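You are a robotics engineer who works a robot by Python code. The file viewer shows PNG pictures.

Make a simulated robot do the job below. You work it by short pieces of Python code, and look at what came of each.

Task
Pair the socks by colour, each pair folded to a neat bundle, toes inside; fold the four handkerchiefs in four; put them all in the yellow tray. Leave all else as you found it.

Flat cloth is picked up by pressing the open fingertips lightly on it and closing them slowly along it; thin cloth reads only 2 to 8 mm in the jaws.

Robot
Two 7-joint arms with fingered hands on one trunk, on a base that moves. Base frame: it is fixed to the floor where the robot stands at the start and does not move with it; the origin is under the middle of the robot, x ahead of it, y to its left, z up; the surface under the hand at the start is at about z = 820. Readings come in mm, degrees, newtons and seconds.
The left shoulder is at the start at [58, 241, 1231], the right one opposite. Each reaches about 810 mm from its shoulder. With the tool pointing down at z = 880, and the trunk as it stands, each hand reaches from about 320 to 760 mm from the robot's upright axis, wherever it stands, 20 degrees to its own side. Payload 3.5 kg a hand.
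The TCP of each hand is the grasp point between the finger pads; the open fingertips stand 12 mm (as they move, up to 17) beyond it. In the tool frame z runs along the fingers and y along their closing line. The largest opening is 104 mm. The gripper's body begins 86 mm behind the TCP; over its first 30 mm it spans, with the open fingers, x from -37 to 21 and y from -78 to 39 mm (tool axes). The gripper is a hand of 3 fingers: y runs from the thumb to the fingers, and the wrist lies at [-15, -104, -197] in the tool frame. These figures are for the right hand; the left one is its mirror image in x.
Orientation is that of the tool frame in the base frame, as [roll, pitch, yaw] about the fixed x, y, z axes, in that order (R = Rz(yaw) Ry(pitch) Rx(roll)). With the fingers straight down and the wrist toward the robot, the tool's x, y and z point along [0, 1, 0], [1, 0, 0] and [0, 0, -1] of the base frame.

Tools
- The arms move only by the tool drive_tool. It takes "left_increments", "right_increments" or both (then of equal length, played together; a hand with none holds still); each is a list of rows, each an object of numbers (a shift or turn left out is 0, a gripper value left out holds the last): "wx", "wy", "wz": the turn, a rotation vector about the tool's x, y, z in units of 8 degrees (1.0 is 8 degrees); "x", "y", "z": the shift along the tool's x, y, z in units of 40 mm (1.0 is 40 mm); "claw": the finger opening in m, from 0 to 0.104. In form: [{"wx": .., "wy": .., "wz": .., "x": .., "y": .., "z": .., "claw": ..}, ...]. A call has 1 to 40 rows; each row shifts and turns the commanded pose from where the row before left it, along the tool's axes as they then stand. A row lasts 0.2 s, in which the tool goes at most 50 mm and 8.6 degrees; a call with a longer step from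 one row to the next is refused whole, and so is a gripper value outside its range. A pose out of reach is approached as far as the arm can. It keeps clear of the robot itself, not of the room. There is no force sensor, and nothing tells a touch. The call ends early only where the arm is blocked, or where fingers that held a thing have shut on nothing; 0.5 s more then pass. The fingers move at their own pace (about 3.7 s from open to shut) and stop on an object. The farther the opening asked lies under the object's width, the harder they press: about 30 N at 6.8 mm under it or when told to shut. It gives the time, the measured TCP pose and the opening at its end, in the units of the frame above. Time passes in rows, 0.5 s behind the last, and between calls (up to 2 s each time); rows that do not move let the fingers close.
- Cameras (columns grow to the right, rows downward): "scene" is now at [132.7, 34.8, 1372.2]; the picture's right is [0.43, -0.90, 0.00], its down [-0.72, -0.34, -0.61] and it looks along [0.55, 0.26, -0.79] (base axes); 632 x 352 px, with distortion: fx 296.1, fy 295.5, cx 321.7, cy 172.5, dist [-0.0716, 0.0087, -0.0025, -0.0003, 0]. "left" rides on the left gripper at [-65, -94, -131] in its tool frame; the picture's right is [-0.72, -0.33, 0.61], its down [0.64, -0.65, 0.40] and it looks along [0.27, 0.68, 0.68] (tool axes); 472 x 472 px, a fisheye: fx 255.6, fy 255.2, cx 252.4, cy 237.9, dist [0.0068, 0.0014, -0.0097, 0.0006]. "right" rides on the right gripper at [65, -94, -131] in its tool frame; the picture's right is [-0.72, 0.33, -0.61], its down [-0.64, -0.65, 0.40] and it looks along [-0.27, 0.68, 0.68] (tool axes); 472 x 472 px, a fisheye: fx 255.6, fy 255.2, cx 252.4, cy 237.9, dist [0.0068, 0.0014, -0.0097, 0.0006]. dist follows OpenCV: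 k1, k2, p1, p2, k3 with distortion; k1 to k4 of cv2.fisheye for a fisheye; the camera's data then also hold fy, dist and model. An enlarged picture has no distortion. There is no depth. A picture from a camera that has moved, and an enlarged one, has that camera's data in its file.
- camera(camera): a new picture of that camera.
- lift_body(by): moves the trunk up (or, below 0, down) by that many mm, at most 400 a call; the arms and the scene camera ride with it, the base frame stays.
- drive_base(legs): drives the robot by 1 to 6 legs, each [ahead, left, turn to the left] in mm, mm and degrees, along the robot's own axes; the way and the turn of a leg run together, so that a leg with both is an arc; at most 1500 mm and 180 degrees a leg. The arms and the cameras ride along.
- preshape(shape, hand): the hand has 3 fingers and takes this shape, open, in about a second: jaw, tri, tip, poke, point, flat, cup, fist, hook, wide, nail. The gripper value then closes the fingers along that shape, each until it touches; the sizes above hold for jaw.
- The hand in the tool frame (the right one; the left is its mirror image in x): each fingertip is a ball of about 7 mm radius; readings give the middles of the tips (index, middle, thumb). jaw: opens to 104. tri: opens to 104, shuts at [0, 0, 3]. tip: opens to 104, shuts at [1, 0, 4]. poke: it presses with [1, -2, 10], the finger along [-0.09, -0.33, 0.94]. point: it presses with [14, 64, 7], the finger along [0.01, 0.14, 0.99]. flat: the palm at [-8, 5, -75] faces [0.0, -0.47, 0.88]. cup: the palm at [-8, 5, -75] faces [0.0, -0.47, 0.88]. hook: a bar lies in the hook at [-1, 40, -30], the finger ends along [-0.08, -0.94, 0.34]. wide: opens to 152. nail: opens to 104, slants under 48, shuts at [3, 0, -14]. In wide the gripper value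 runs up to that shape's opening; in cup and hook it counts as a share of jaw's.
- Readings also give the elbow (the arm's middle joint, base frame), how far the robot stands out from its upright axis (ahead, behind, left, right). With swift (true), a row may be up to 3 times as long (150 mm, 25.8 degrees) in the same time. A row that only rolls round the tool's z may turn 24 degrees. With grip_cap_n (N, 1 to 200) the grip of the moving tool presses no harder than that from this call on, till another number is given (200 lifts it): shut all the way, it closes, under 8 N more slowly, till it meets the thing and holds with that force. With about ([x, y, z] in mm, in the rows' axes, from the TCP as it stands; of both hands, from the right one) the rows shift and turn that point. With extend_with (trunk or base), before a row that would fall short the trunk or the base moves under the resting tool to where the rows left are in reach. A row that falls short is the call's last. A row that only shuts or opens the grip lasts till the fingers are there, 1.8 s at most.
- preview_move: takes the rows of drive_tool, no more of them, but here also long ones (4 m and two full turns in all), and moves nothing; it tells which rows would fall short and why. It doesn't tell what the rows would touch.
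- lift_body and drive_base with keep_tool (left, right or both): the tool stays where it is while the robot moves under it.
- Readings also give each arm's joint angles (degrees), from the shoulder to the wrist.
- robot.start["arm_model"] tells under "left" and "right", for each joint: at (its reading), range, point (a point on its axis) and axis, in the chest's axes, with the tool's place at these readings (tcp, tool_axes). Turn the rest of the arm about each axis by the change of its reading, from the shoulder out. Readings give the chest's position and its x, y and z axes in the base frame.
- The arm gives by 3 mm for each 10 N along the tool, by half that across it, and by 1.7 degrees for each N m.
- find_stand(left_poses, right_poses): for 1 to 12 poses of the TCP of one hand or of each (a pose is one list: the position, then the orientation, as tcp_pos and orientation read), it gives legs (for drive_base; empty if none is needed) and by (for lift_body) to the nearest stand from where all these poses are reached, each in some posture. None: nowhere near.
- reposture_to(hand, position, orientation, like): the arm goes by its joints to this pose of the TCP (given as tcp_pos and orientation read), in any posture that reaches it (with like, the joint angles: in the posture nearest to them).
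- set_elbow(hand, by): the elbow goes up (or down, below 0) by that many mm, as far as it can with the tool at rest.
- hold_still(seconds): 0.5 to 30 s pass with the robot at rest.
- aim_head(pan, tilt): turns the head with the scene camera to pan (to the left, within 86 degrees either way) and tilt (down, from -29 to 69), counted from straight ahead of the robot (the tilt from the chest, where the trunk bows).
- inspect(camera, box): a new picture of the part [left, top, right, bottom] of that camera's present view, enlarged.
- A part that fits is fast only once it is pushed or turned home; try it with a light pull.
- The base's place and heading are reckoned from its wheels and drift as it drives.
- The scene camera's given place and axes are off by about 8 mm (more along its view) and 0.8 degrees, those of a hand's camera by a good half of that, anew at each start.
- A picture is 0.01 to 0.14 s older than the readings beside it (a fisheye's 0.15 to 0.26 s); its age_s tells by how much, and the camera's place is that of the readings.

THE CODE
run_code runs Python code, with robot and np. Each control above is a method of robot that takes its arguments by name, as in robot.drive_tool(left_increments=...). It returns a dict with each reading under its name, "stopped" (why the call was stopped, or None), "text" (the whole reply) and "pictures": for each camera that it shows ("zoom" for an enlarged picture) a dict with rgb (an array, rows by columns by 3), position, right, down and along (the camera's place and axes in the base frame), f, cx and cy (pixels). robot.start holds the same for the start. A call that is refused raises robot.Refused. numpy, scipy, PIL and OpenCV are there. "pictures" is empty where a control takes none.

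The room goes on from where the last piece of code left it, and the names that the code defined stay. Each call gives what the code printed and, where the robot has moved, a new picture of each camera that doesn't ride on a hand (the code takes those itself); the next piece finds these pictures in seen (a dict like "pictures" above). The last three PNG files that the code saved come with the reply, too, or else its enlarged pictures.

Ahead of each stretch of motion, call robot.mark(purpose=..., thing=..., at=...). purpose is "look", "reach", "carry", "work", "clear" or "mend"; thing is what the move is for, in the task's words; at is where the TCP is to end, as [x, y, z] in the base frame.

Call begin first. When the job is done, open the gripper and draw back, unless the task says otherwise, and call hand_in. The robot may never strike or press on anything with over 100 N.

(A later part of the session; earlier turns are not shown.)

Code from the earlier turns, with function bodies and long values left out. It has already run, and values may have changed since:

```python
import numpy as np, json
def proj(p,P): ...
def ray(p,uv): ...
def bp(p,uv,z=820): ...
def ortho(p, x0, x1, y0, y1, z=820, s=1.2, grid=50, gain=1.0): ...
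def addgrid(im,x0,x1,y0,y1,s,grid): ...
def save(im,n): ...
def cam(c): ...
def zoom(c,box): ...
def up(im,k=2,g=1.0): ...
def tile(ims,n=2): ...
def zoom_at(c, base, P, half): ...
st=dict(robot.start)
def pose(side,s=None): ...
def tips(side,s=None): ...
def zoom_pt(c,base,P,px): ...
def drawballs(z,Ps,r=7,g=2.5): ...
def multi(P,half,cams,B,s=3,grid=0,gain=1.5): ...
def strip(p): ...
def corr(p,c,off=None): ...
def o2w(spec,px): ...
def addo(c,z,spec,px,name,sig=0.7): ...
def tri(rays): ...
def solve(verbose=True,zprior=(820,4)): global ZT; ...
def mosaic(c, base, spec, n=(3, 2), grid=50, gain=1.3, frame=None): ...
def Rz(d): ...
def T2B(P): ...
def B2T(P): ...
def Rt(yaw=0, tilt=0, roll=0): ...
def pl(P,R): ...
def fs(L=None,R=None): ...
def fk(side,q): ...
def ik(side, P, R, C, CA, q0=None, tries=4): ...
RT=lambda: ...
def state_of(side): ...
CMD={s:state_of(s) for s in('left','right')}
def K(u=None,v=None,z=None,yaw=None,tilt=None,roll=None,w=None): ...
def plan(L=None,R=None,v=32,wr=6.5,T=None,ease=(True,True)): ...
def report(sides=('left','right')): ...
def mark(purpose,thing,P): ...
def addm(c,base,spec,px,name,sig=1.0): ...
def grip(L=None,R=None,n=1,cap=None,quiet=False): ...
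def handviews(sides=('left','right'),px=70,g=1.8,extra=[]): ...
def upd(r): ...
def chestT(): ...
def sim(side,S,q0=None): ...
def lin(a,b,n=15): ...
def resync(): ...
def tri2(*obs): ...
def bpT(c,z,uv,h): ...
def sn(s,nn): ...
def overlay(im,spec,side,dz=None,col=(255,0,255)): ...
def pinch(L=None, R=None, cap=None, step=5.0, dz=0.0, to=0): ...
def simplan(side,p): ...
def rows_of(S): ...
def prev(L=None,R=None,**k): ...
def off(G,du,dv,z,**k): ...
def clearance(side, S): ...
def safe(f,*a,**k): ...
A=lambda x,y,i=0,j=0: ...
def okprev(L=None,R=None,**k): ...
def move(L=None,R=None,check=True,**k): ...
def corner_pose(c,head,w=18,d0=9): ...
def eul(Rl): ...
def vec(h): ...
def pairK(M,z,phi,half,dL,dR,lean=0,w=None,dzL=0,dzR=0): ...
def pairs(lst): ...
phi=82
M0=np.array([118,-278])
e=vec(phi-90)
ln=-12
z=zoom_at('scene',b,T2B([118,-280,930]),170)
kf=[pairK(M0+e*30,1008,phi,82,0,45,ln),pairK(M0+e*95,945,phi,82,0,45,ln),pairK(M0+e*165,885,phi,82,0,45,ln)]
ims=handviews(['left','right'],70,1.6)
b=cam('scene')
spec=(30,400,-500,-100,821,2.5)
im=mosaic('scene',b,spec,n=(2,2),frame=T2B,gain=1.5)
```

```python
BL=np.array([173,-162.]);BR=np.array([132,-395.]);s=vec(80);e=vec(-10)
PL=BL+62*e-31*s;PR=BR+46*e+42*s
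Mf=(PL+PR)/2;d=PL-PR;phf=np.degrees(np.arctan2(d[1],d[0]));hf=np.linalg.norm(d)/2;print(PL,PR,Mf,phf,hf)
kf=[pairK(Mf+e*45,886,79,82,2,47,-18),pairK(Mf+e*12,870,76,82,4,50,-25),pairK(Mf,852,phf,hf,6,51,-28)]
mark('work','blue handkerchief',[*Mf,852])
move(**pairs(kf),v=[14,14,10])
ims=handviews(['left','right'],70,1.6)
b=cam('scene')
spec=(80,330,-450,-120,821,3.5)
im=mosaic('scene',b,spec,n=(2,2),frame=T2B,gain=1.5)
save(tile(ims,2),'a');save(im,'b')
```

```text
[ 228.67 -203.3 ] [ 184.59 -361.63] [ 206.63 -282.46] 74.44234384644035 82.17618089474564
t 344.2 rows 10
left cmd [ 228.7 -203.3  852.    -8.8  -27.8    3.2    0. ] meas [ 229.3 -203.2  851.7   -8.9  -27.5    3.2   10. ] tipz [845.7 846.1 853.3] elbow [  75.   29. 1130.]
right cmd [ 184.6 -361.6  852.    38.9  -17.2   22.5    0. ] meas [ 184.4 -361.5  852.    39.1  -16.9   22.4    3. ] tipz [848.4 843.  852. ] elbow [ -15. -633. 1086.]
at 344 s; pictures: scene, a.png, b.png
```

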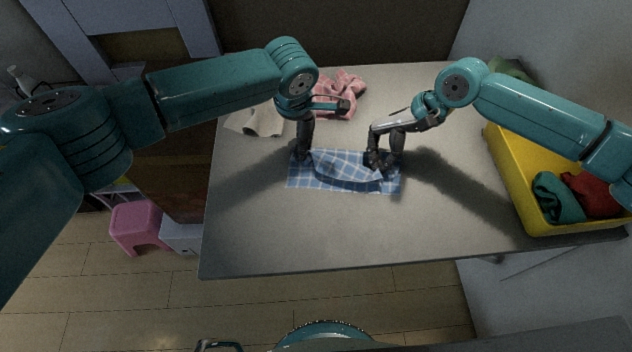

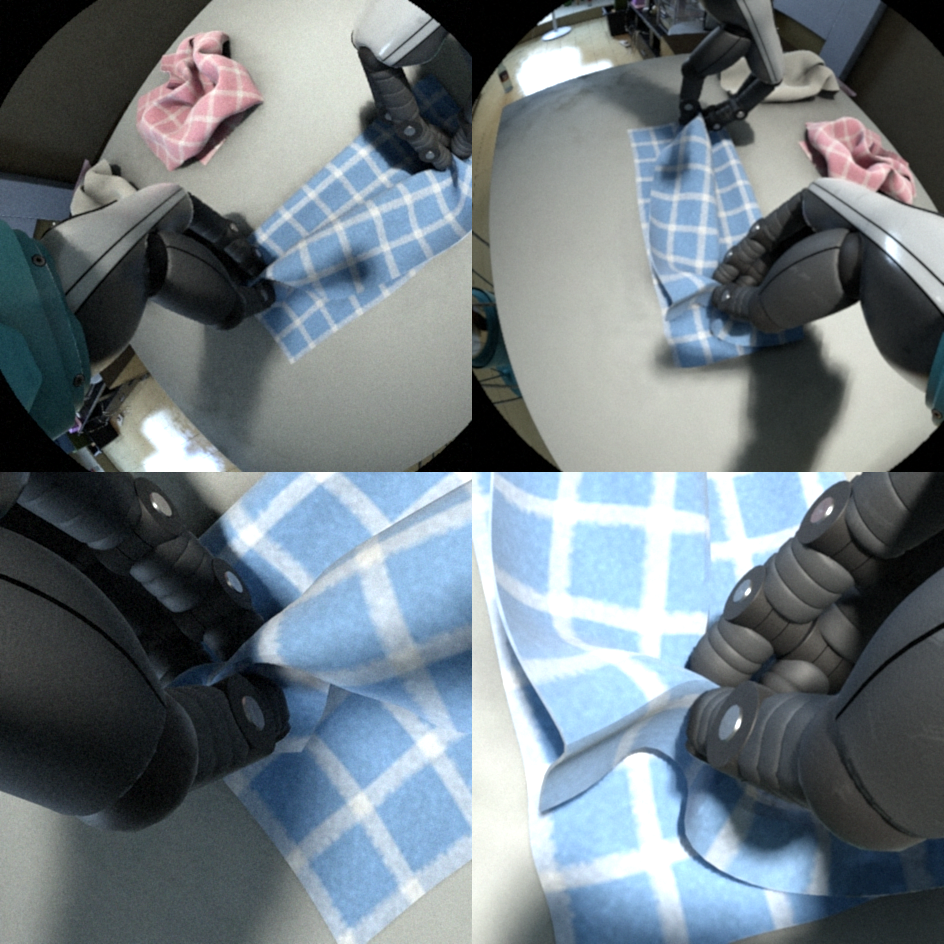

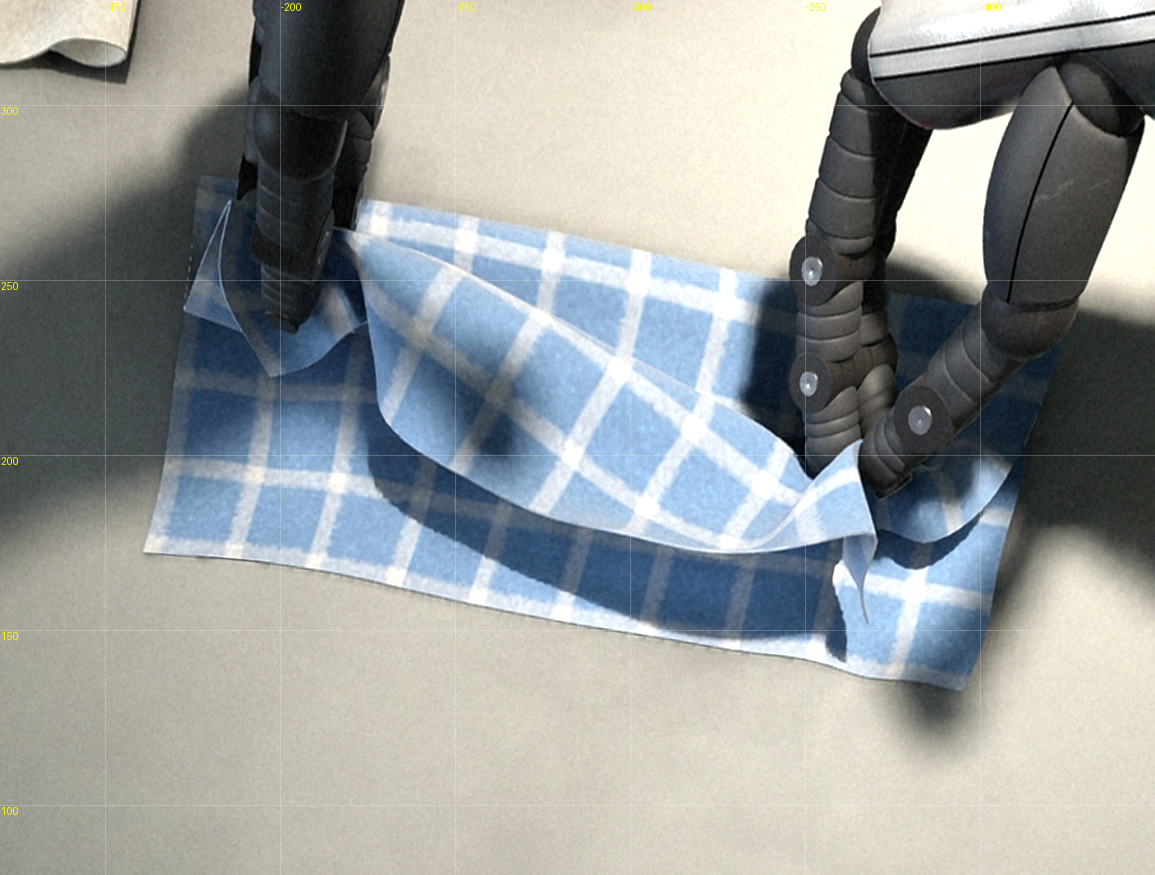

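```python
Mf2=Mf+e*17
mark('work','blue handkerchief',[*Mf2,842])
move(**pairs([pairK(Mf+e*13,850,phf,hf,6,51,-26),pairK(Mf2,842,phf,hf,6,51,-22)]),v=[7,6])
ims=handviews(['left','right'],70,1.6)
b=cam('scene')
im=mosaic('scene',b,spec,n=(2,2),frame=T2B,gain=1.5)
save(tile(ims,2),'a');save(im,'b')
```

```text
t 345.7 rows 5
left cmd [ 245.4 -206.2  842.    -9.1  -21.9    2.4    0. ] meas [ 245.7 -206.4  841.3   -9.2  -21.8    2.4   10. ] tipz [836.  836.4 842.5] elbow [  73.   31. 1125.]
right cmd [ 201.3 -364.6  842.    37.5  -13.6   17.4    0. ] meas [ 201.3 -365.2  842.3   37.8  -13.7   17.2    3. ] tipz [838.5 835.2 842. ] elbow [ -16. -632. 1084.]
at 346 s; pictures: scene, a.png, b.png
```

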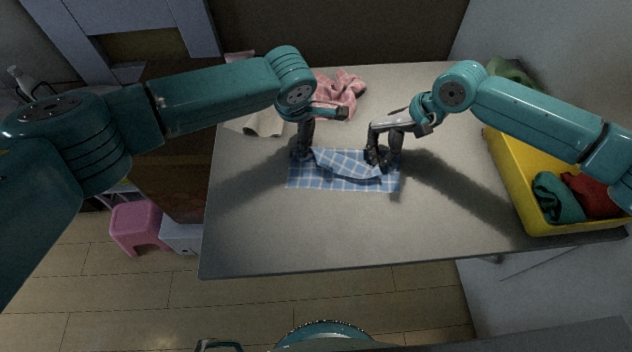

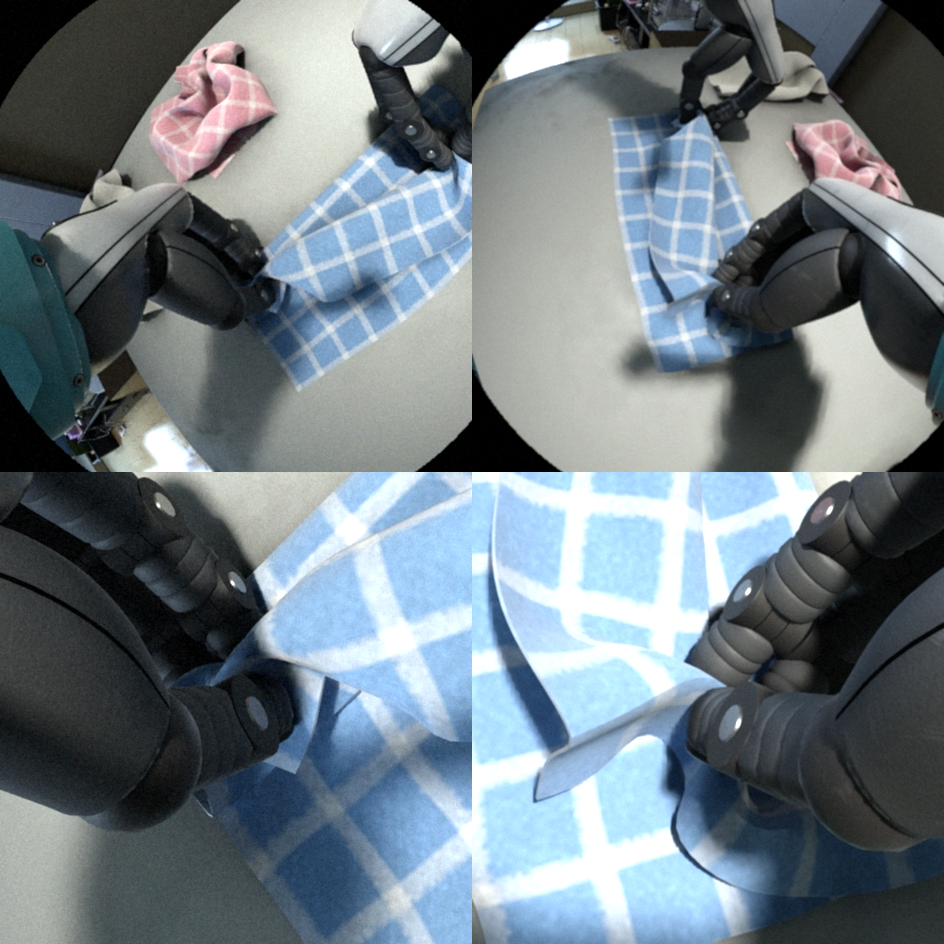

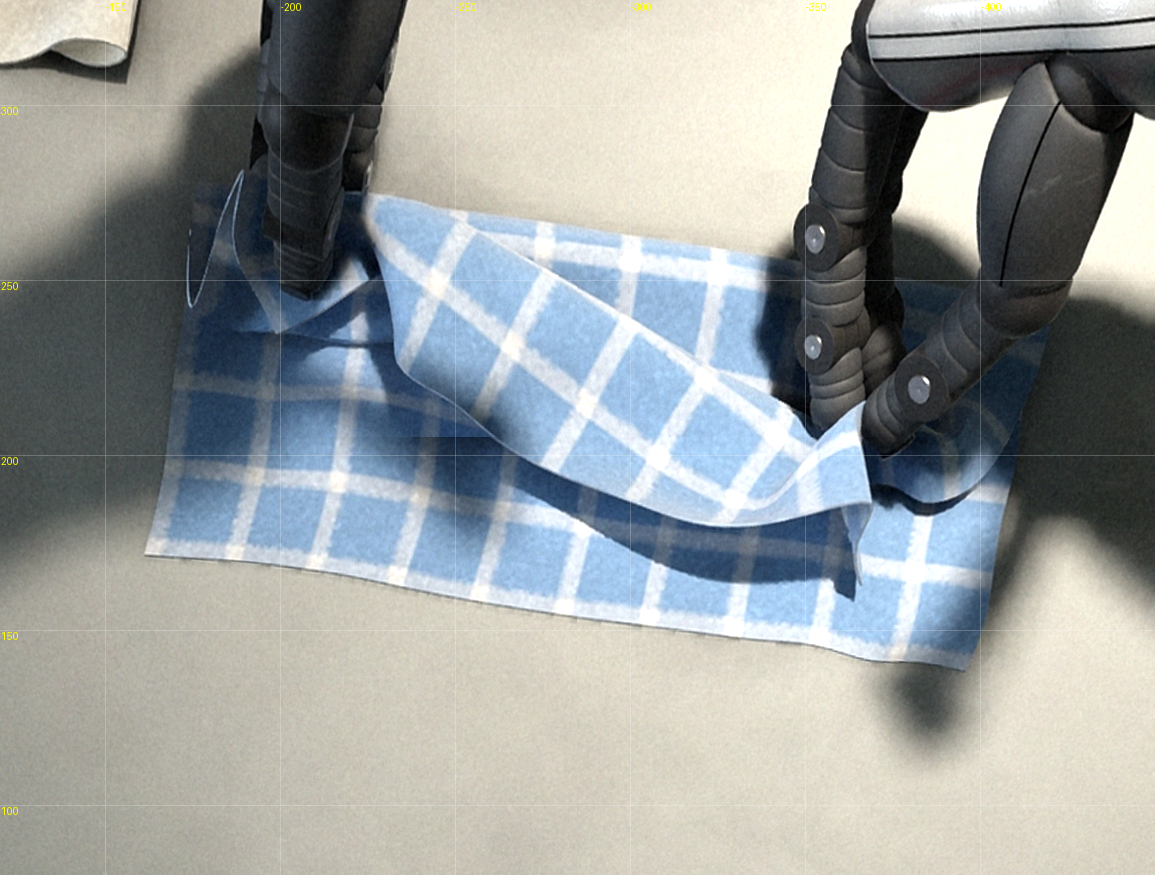

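```python
mark('mend','blue handkerchief fold',[*(Mf+e*85),866])
move(**pairs([pairK(Mf+e*35,858,phf,hf,6,51,-15),pairK(Mf+e*85,862,77,hf,4,49,-8)]),v=[12,14])
b=cam('scene')
spec=(100,350,-450,-120,821,3.5)
im=mosaic('scene',b,spec,n=(2,2),frame=T2B,gain=1.5)
ims=handviews(['left','right'],70,1.6)
save(tile(ims,2),'a');save(im,'b')
```

```text
t 347.9 rows 8
left cmd [ 308.8 -217.2  862.    -9.    -8.     0.6    0. ] meas [ 309.3 -217.7  861.6   -9.1   -8.1    0.7   10. ] tipz [858.1 858.5 861.6] elbow [  75.   28. 1134.]
right cmd [ 271.9 -377.3  862.    36.3   -5.2    6.1    0. ] meas [ 272.2 -377.   862.2   36.2   -5.2    6.1    3. ] tipz [858.4 857.8 861.1] elbow [  -0. -622. 1096.]
at 348 s; pictures: scene, a.png, b.png
```

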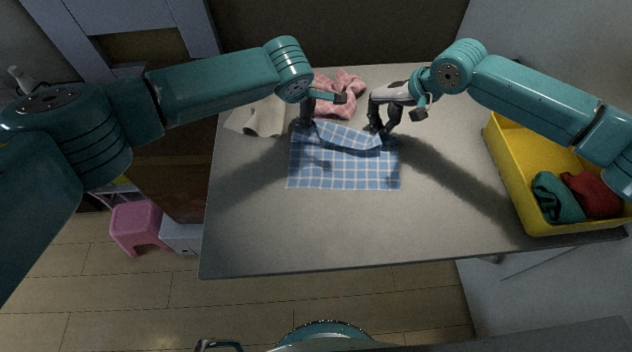

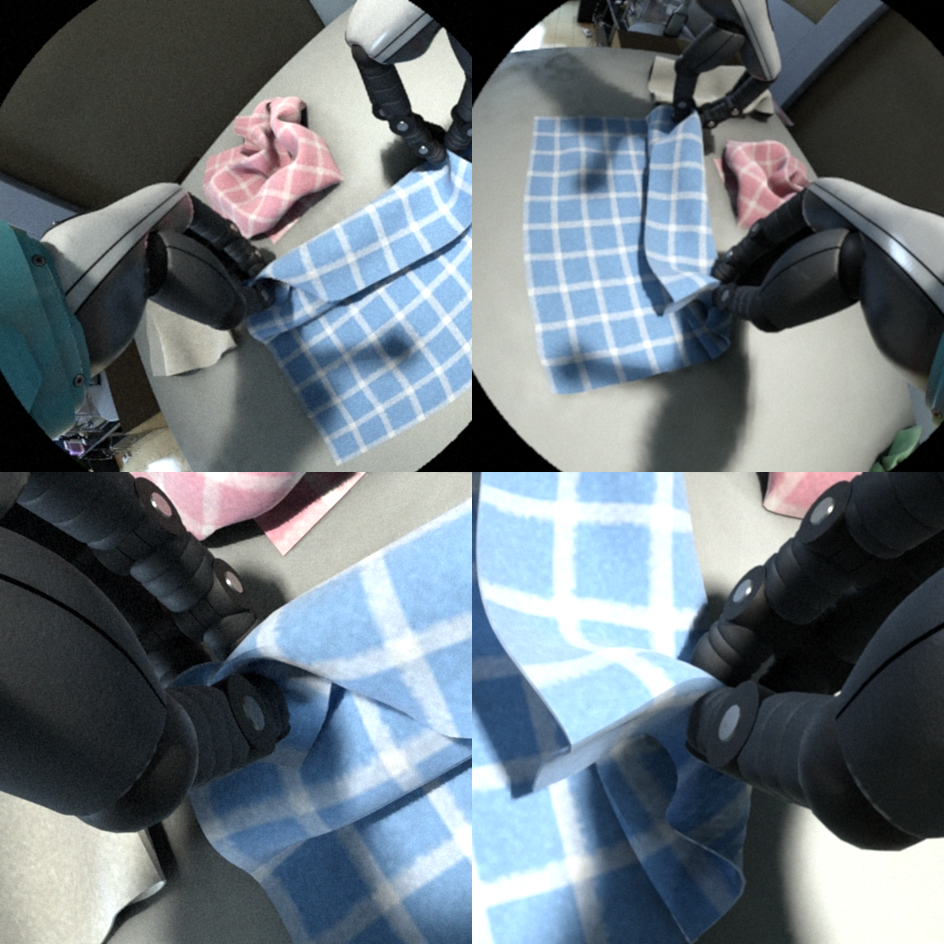

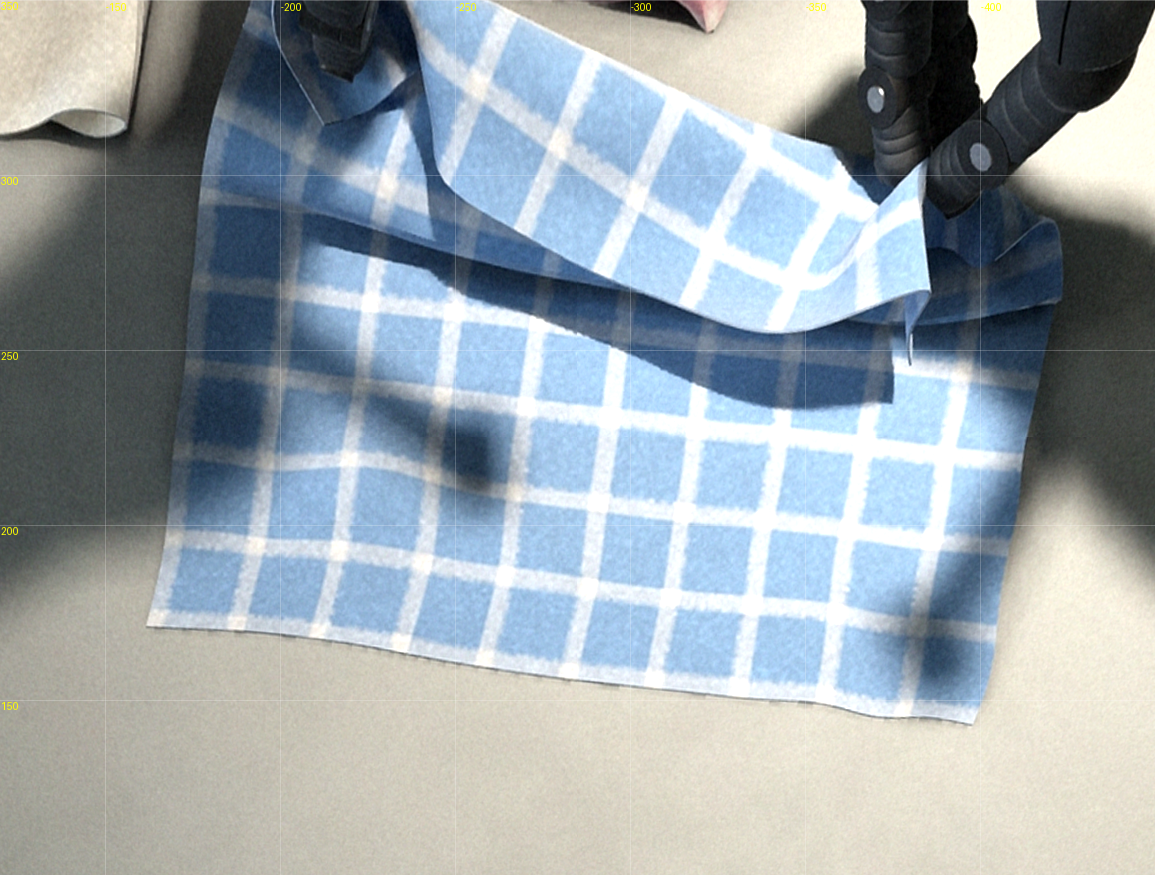

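```python
BL=np.array([171,-162.]);BR=np.array([143,-398.]);s=vec(83);e=vec(-7)
PL=BL+72*e-31*s;PR=BR+53*e+42*s
Mf=(PL+PR)/2;d=PL-PR;phf=np.degrees(np.arctan2(d[1],d[0]));hf=np.linalg.norm(d)/2;print(PL,PR,Mf,phf,hf)
kf=[pairK(Mf+e*35,856,phf,hf,5,50,-15),pairK(Mf+e*8,847,phf,hf,6,51,-20),pairK(Mf,842,phf,hf,6,51,-20)]
mark('work','blue handkerchief',[*Mf,842])
move(**pairs(kf),v=[12,11,7])
ims=handviews(['left','right'],70,1.6)
b=cam('scene')
im=mosaic('scene',b,spec,n=(2,2),frame=T2B,gain=1.5)
save(tile(ims,2),'a');save(im,'b')
```

```text
[ 238.69 -201.54] [ 200.72 -362.77] [ 219.7  -282.16] 76.75080276553987 82.8187369453546
t 350.3 rows 9
left cmd [ 238.7 -201.5  842.    -6.9  -19.9    2.2    0. ] meas [ 239.6 -201.2  841.3   -7.   -19.9    2.1   10.2] tipz [836.2 836.6 842.3] elbow [  72.   46. 1125.]
right cmd [ 200.7 -362.8  842.    39.5  -12.4   15.8    0. ] meas [ 200.2 -363.   842.    39.6  -12.4   15.6    3. ] tipz [838.2 835.3 841.5] elbow [ -16. -633. 1085.]
at 351 s; pictures: scene, a.png, b.png
```

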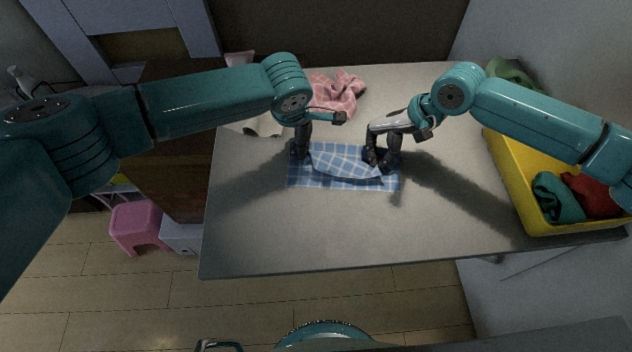

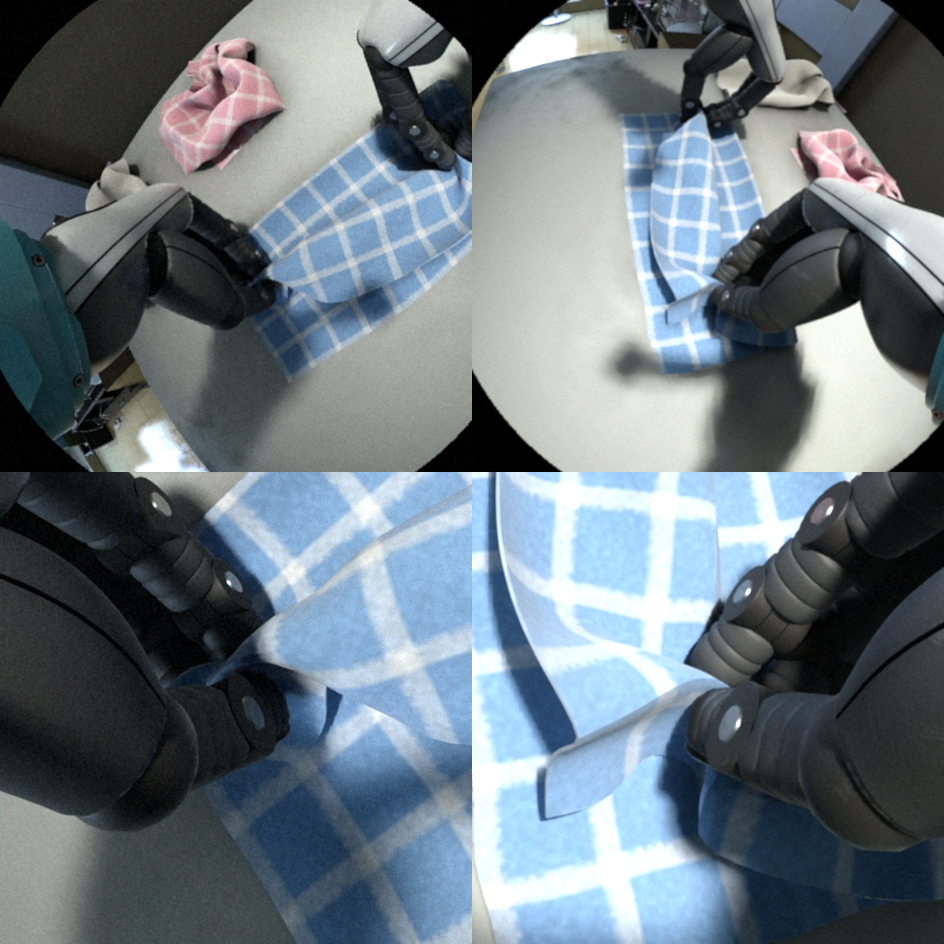

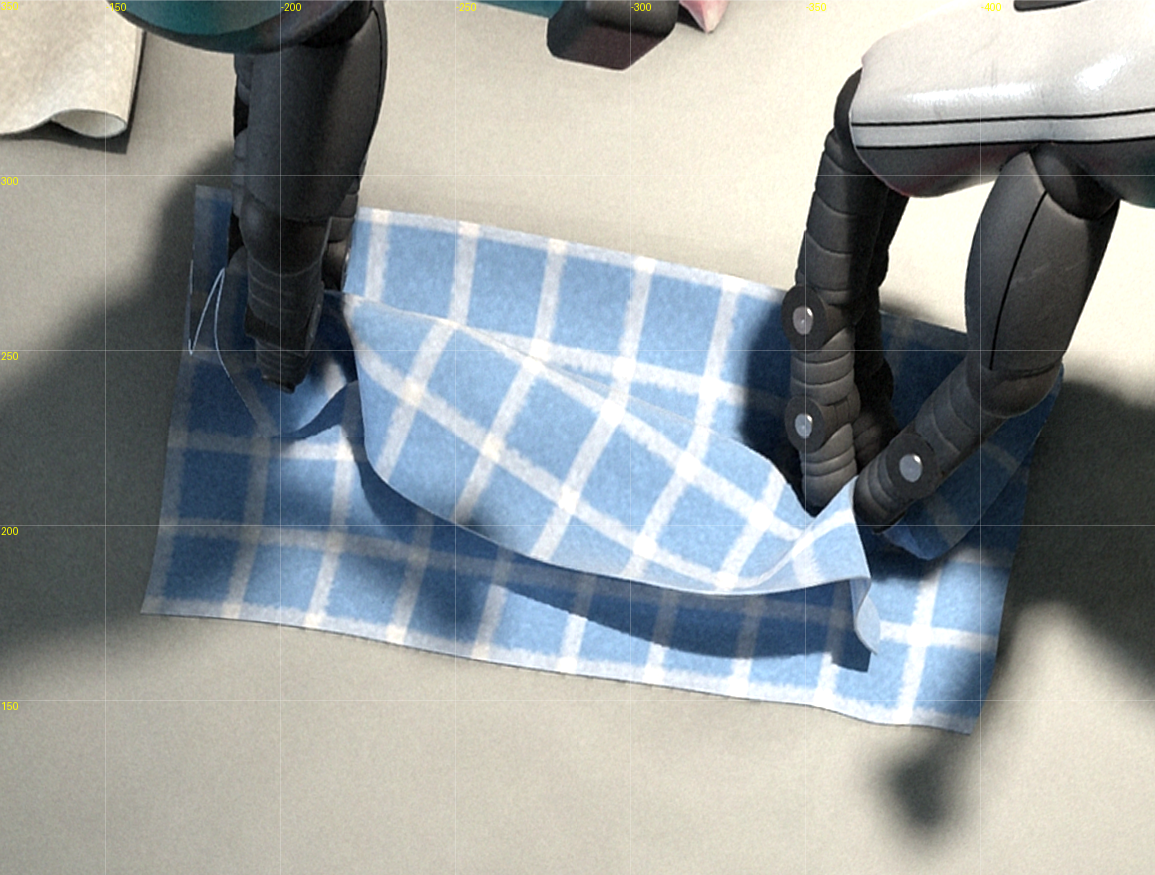

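```python
mark('clear','blue handkerchief',[*(Mf-e*20),835])
move(**pairs([pairK(Mf-e*1,835,phf,hf,6,51,-3)]),v=5)
r=pinch(L=1,R=1,to=48,step=5);print(r['left_fingertips'],r['right_fingertips'])
ims=handviews(['left','right'],70,1.6)
b=cam('scene')
im=mosaic('scene',b,spec,n=(2,2),frame=T2B,gain=1.5)
save(tile(ims,2),'a');save(im,'b')
```

```text
t 352.0 rows 5
left cmd [ 237.7 -201.4  835.    -7.2   -3.     0.3    0. ] meas [ 238.  -201.7  834.8   -7.2   -3.1    0.4   10.2] tipz [831.9 832.5 834.4] elbow [  63.   80. 1113.]
right cmd [ 199.7 -362.7  835.    37.8   -1.9    2.3    0. ] meas [ 199.7 -363.   835.5   37.9   -2.     2.3    3. ] tipz [831.7 832.2 834.1] elbow [ -43. -651. 1076.]
t 354.5
left cmd [ 213.9 -198.4  835.    -7.2   -3.     0.3   48. ] meas [ 214.3 -198.3  835.    -7.2   -3.2    0.4   47.2] tipz [829.3 829.4 833.4] elbow [  59.   90. 1108.]
right cmd [ 180.8 -377.4  835.    37.8   -1.9    2.3   48. ] meas [ 181.  -377.8  835.4   37.9   -2.     2.3   46.4] tipz [831.2 829.4 833.3] elbow [ -59. -667. 1081.]
[[-6.1, 30.8, 3.9], [11.0, 32.4, 3.9], [0.3, -32.2, 3.4]] [[6.0, 31.3, 3.4], [-10.2, 30.8, 4.5], [-0.2, -31.3, 3.2]]
at 355 s; pictures: scene, a.png, b.png
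```

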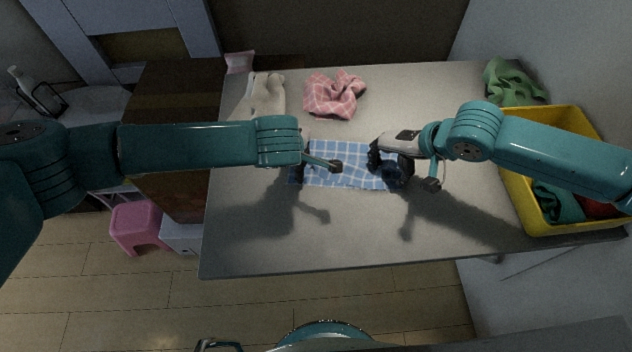

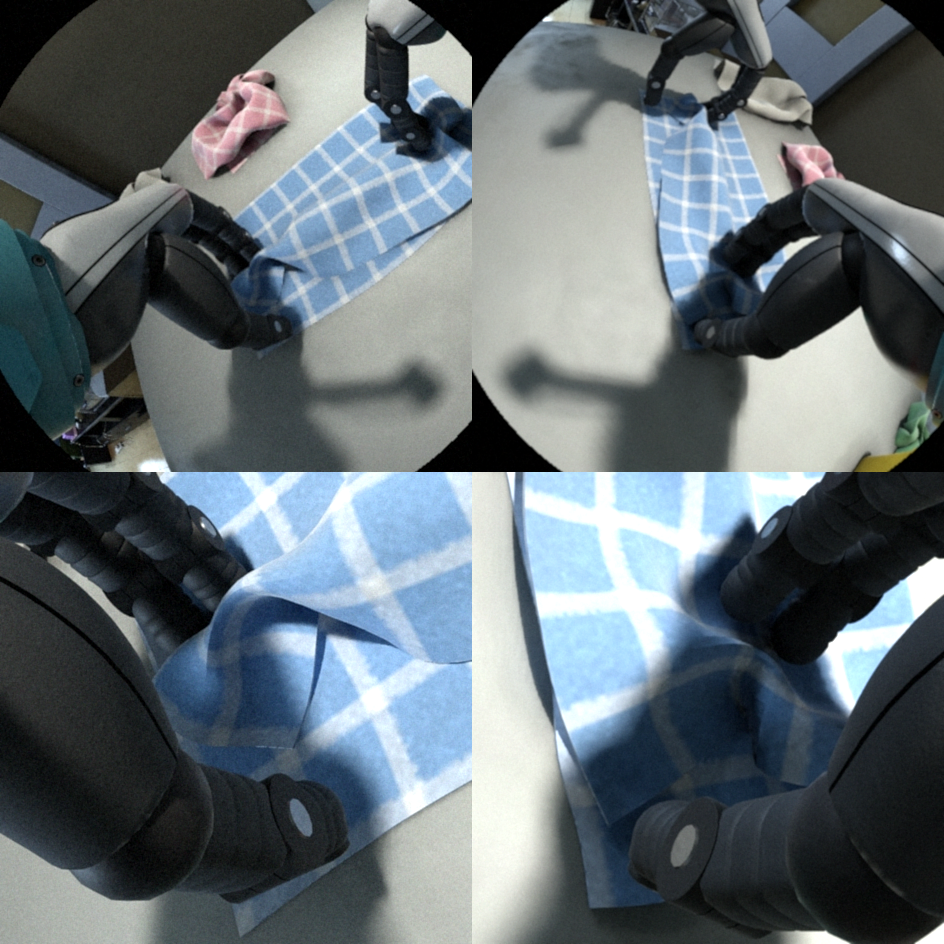

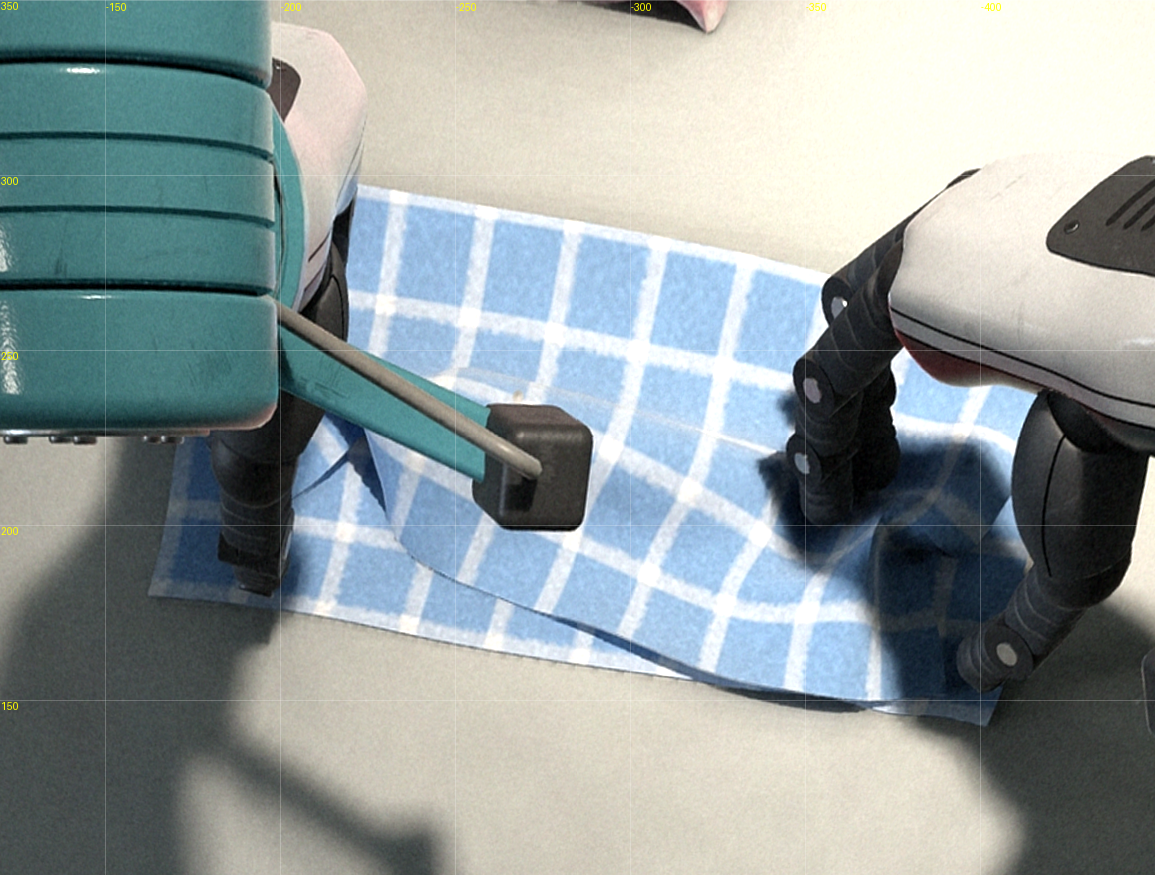

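```python
mark('clear','blue handkerchief',[235,-200,862])
move(L=[K(216,-198,850),K(236,-202,862,w=40)],R=[K(181,-378,852),K(183,-380,875)],v=[9,12])
ims=handviews(['left','right'],80,1.6)
bl=cam('left');br=cam('right')
sp=(150,310,-290,-140,824,5)
i1=overlay(mosaic('left',bl,sp,n=(1,1),frame=T2B,gain=1.7,grid=10),sp,'left')
sp2=(120,280,-440,-290,824,5)
i2=overlay(mosaic('right',br,sp2,n=(1,1),frame=T2B,gain=1.3,grid=10),sp2,'right')
save(tile(ims,2),'a');save(tile([i1,i2],2),'b')
```

```text
t 356.2 rows 6
left cmd [ 236.  -202.   862.    -7.2   -3.     0.3   40. ] meas [ 236.8 -202.5  862.4   -7.2   -3.2    0.4   40.8] tipz [857.  856.7 860.8] elbow [  68.   85. 1126.]
right cmd [ 183.  -380.   875.    37.8   -1.9    2.3   48. ] meas [ 182.3 -380.3  875.2   37.9   -2.1    2.3   46.8] tipz [870.9 869.2 873.1] elbow [ -54. -676. 1100.]
at 356 s; pictures: scene, a.png, b.png
```

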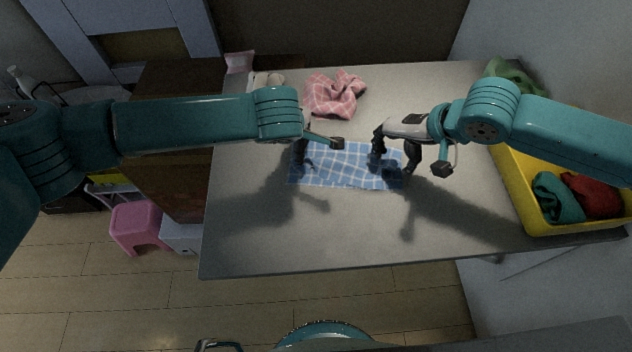

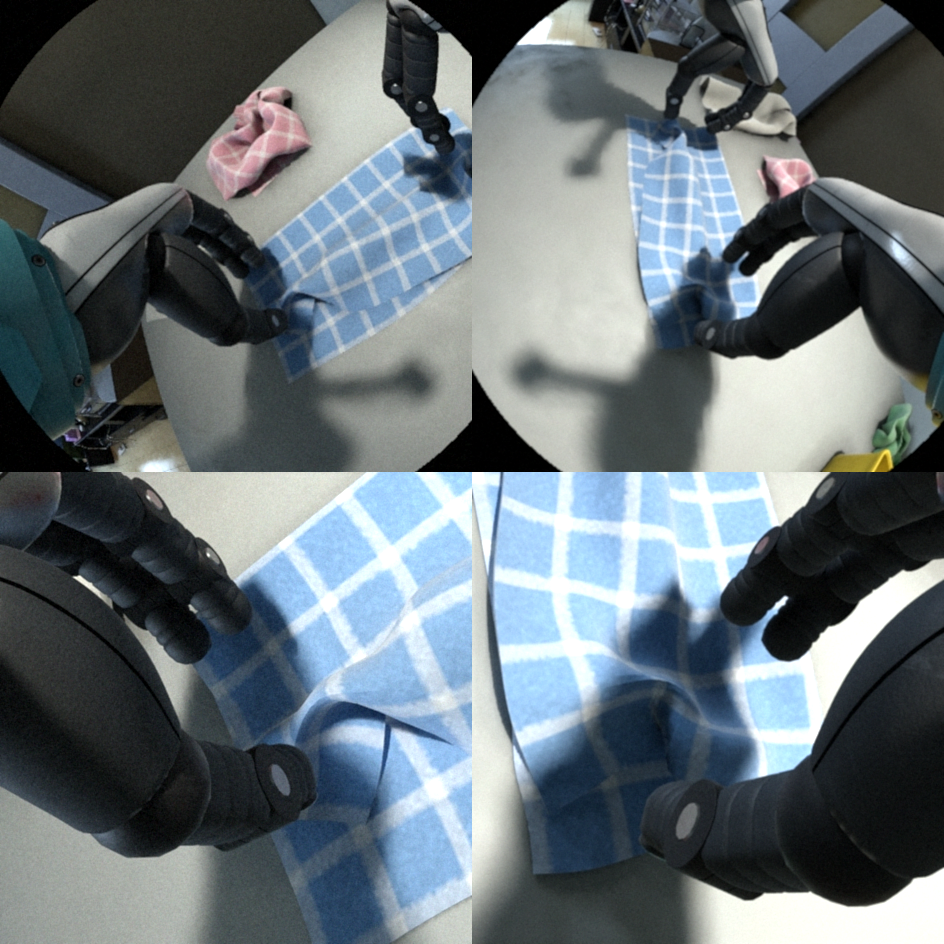

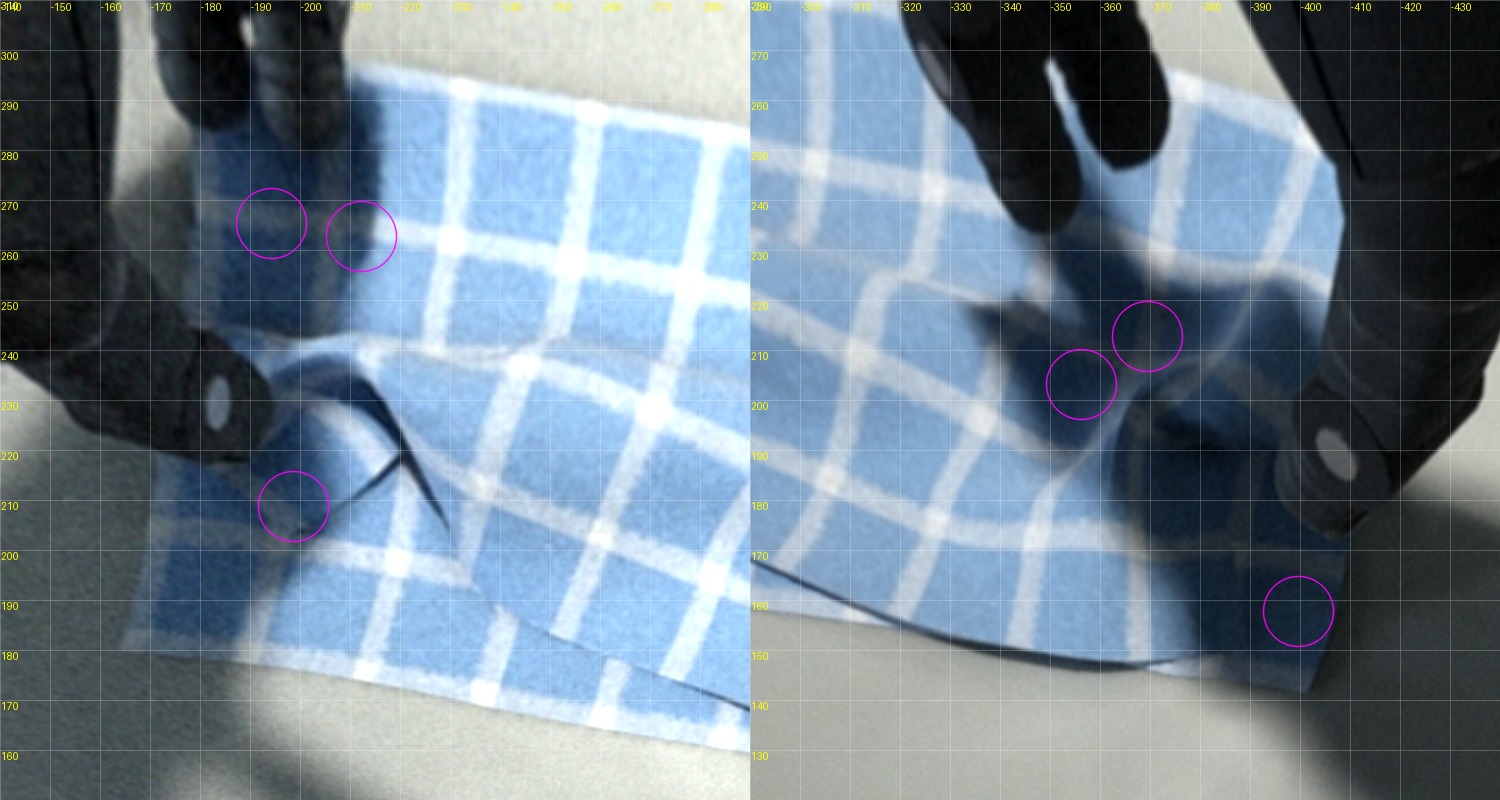

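```python
mark('work','blue handkerchief corners',[233,-215,832])
move(L=[K(234,-214,848,-37,2,0,40),K(233,-215,832)],R=[K(187,-368,850,33,2,0,43),K(187,-367,832)],v=[10,7])
def pinch2(L=None,R=None,step=5.,cap=None,shut=True):
    # L,R: (bias,to)
    act={s:b for s,b in(('left',L),('right',R)) if b is not None};kw={}
    N=max(1,int(np.ceil(max(abs(CMD[s][6]-b[1]) for s,b in act.items())/step)))
    for s,(b,to) in act.items():
        w0=CMD[s][6];Rm=Rt(*CMD[s][3:6]);ydir=Rm[:,1].copy();ydir[2]=0;ydir/=np.linalg.norm(ydir)
        tot=ydir*b*(w0-to)/2;d=Rm.T@tot/N/40
        kw[s+'_increments']=[dict(x=float(d[0]),y=float(d[1]),z=float(d[2]),claw=float((w0+(to-w0)*(i+1)/N)/1000)) for i in range(N)]
        CMD[s][:3]+=tot;CMD[s][6]=to
    if cap: kw['grip_cap_n']=cap
    r=upd(robot.drive_tool(**kw));print('t',st['t']);report(act)
    if r.get('stopped'): print(r['text'])
    return r
r=pinch2(L=(1,78),R=(1,65),step=5);print(r['left_fingertips'],r['right_fingertips'])
ims=handviews(['left','right'],80,1.6)
save(tile(ims,2),'a')
```

```text
t 358.3 rows 9
left cmd [ 233. -215.  832.  -37.    2.    0.   40.] meas [ 233.5 -215.8  833.2  -37.     1.9   -0.1   41.2] tipz [830.3 829.8 829.1] elbow [  60.  109. 1123.]
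right cmd [ 187. -367.  832.   33.    2.    0.   43.] meas [ 187.4 -366.9  833.9   33.2    2.    -0.2   43.8] tipz [830.7 830.9 829.1] elbow [ -64. -662. 1070.]
t 360.4
left cmd [ 217.8 -203.6  832.   -37.     2.     0.    78. ] meas [ 218.1 -203.5  832.6  -36.9    1.7   -0.2   81.2] tipz [829.9 829.4 828.1] elbow [  54.  124. 1120.]
right cmd [ 177.8 -373.   832.    33.     2.     0.    65. ] meas [ 178.  -372.1  833.6   33.2    1.8   -0.1   66.4] tipz [830.4 830.7 829. ] elbow [ -71. -668. 1072.]
[[-6.3, 45.4, 4.1], [11.1, 46.3, 4.5], [-0.2, -51.7, 3.0]] [[6.2, 39.9, 4.4], [-11.4, 38.9, 4.1], [0.1, -44.7, 3.2]]
at 361 s; pictures: scene, a.png
```

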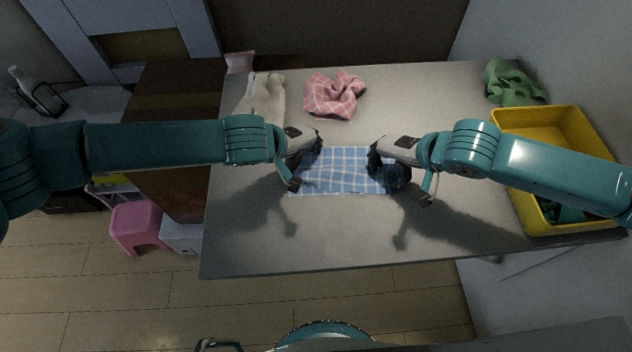

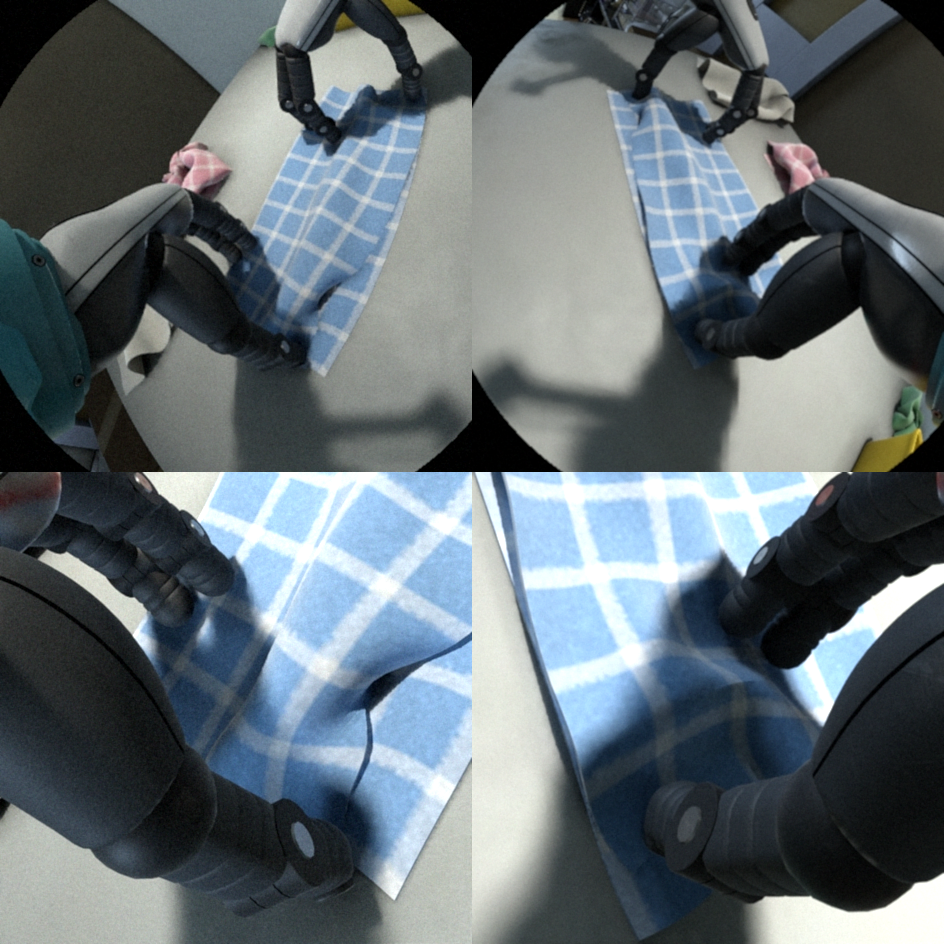

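```python
mark('clear','blue handkerchief',[190,-400,900])
move(L=[K(218,-203,855),K(205,-120,915,-55,0,0,45)],R=[K(178,-373,855),K(185,-405,905,55,0,0,60)],v=[12,24])
b=cam('scene')
spec=(100,330,-450,-120,824,4)
im=mosaic('scene',b,spec,n=(2,2),frame=T2B,gain=1.3)
save(im,'b')
```

```text
t 363.6 rows 8
left cmd [ 205. -120.  915.  -55.    0.    0.   45.] meas [ 205.7 -120.6  915.2  -54.7    0.    -0.    44.4] tipz [910.9 912.5 912. ] elbow [  34.  204. 1210.]
right cmd [ 185. -405.  905.   55.    0.    0.   60.] meas [ 184.6 -405.3  904.6   55.1   -0.    -0.4   58. ] tipz [900.8 900.9 901.4] elbow [ -60. -696. 1133.]
at 364 s; pictures: scene, b.png
```

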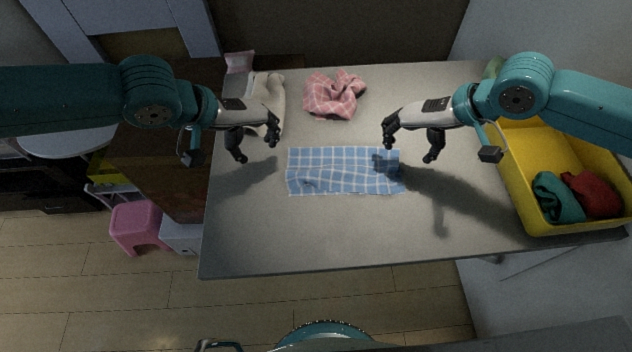

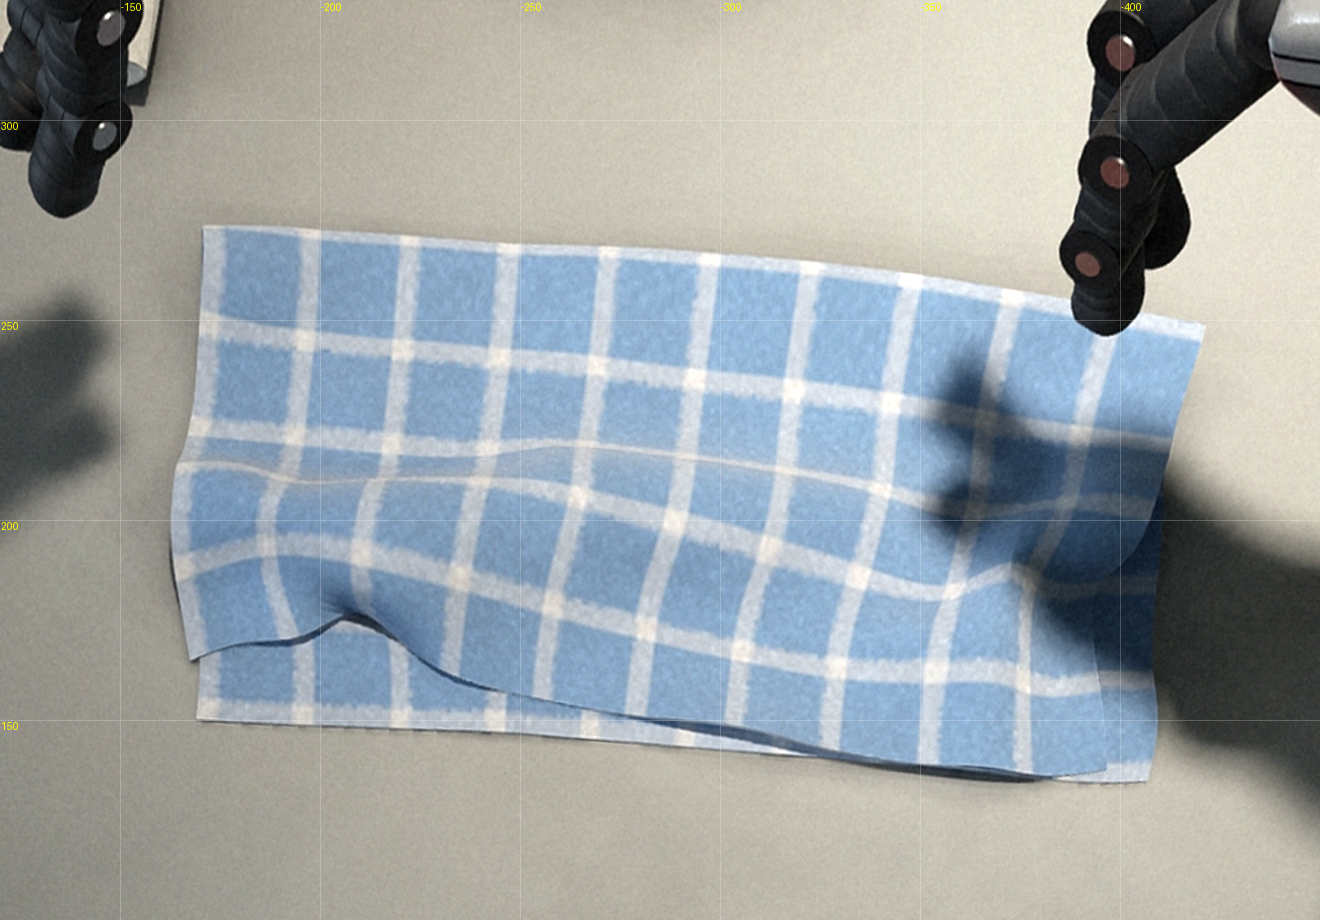

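```python
G=np.array([201,-292.])
mark('reach','blue handkerchief middle',[*G,830.5])
move(R=[K(198,-320,875,80,0,0,56),K(G[0],G[1],850,86),K(G[0],G[1],830.5)],v=[24,14,7])
r=pinch(R=0,cap=14,step=4);print(r['right_fingertips'])
ims=handviews(['right'],70,1.6)
b=cam('scene')
im=mosaic('scene',b,spec,n=(2,2),frame=T2B,gain=1.3)
bl=cam('left');z2=zoom_at('left',bl,T2B([200,-292,835]),110)
save(tile(ims+[up(z2['rgb'],1,1.3)],3),'a');save(im,'b')
```

```text
t 366.3 rows 11
right cmd [ 201.  -292.   830.5   86.     0.     0.    56. ] meas [ 200.7 -291.8  832.5   85.8   -0.    -0.4   56. ] tipz [828.2 829.2 829.3] elbow [  12. -590. 1079.]
t 370.9
right cmd [ 201.  -292.   830.5   86.     0.     0.     0. ] meas [ 201.  -292.4  832.2   86.2    0.1    0.     8.8] tipz [828.9 829.3 830.7] elbow [  14. -591. 1082.]
[[5.5, 10.3, 3.3], [-11.4, 10.0, 2.9], [1.0, -4.9, 1.5]]
at 371 s; pictures: scene, a.png, b.png
```

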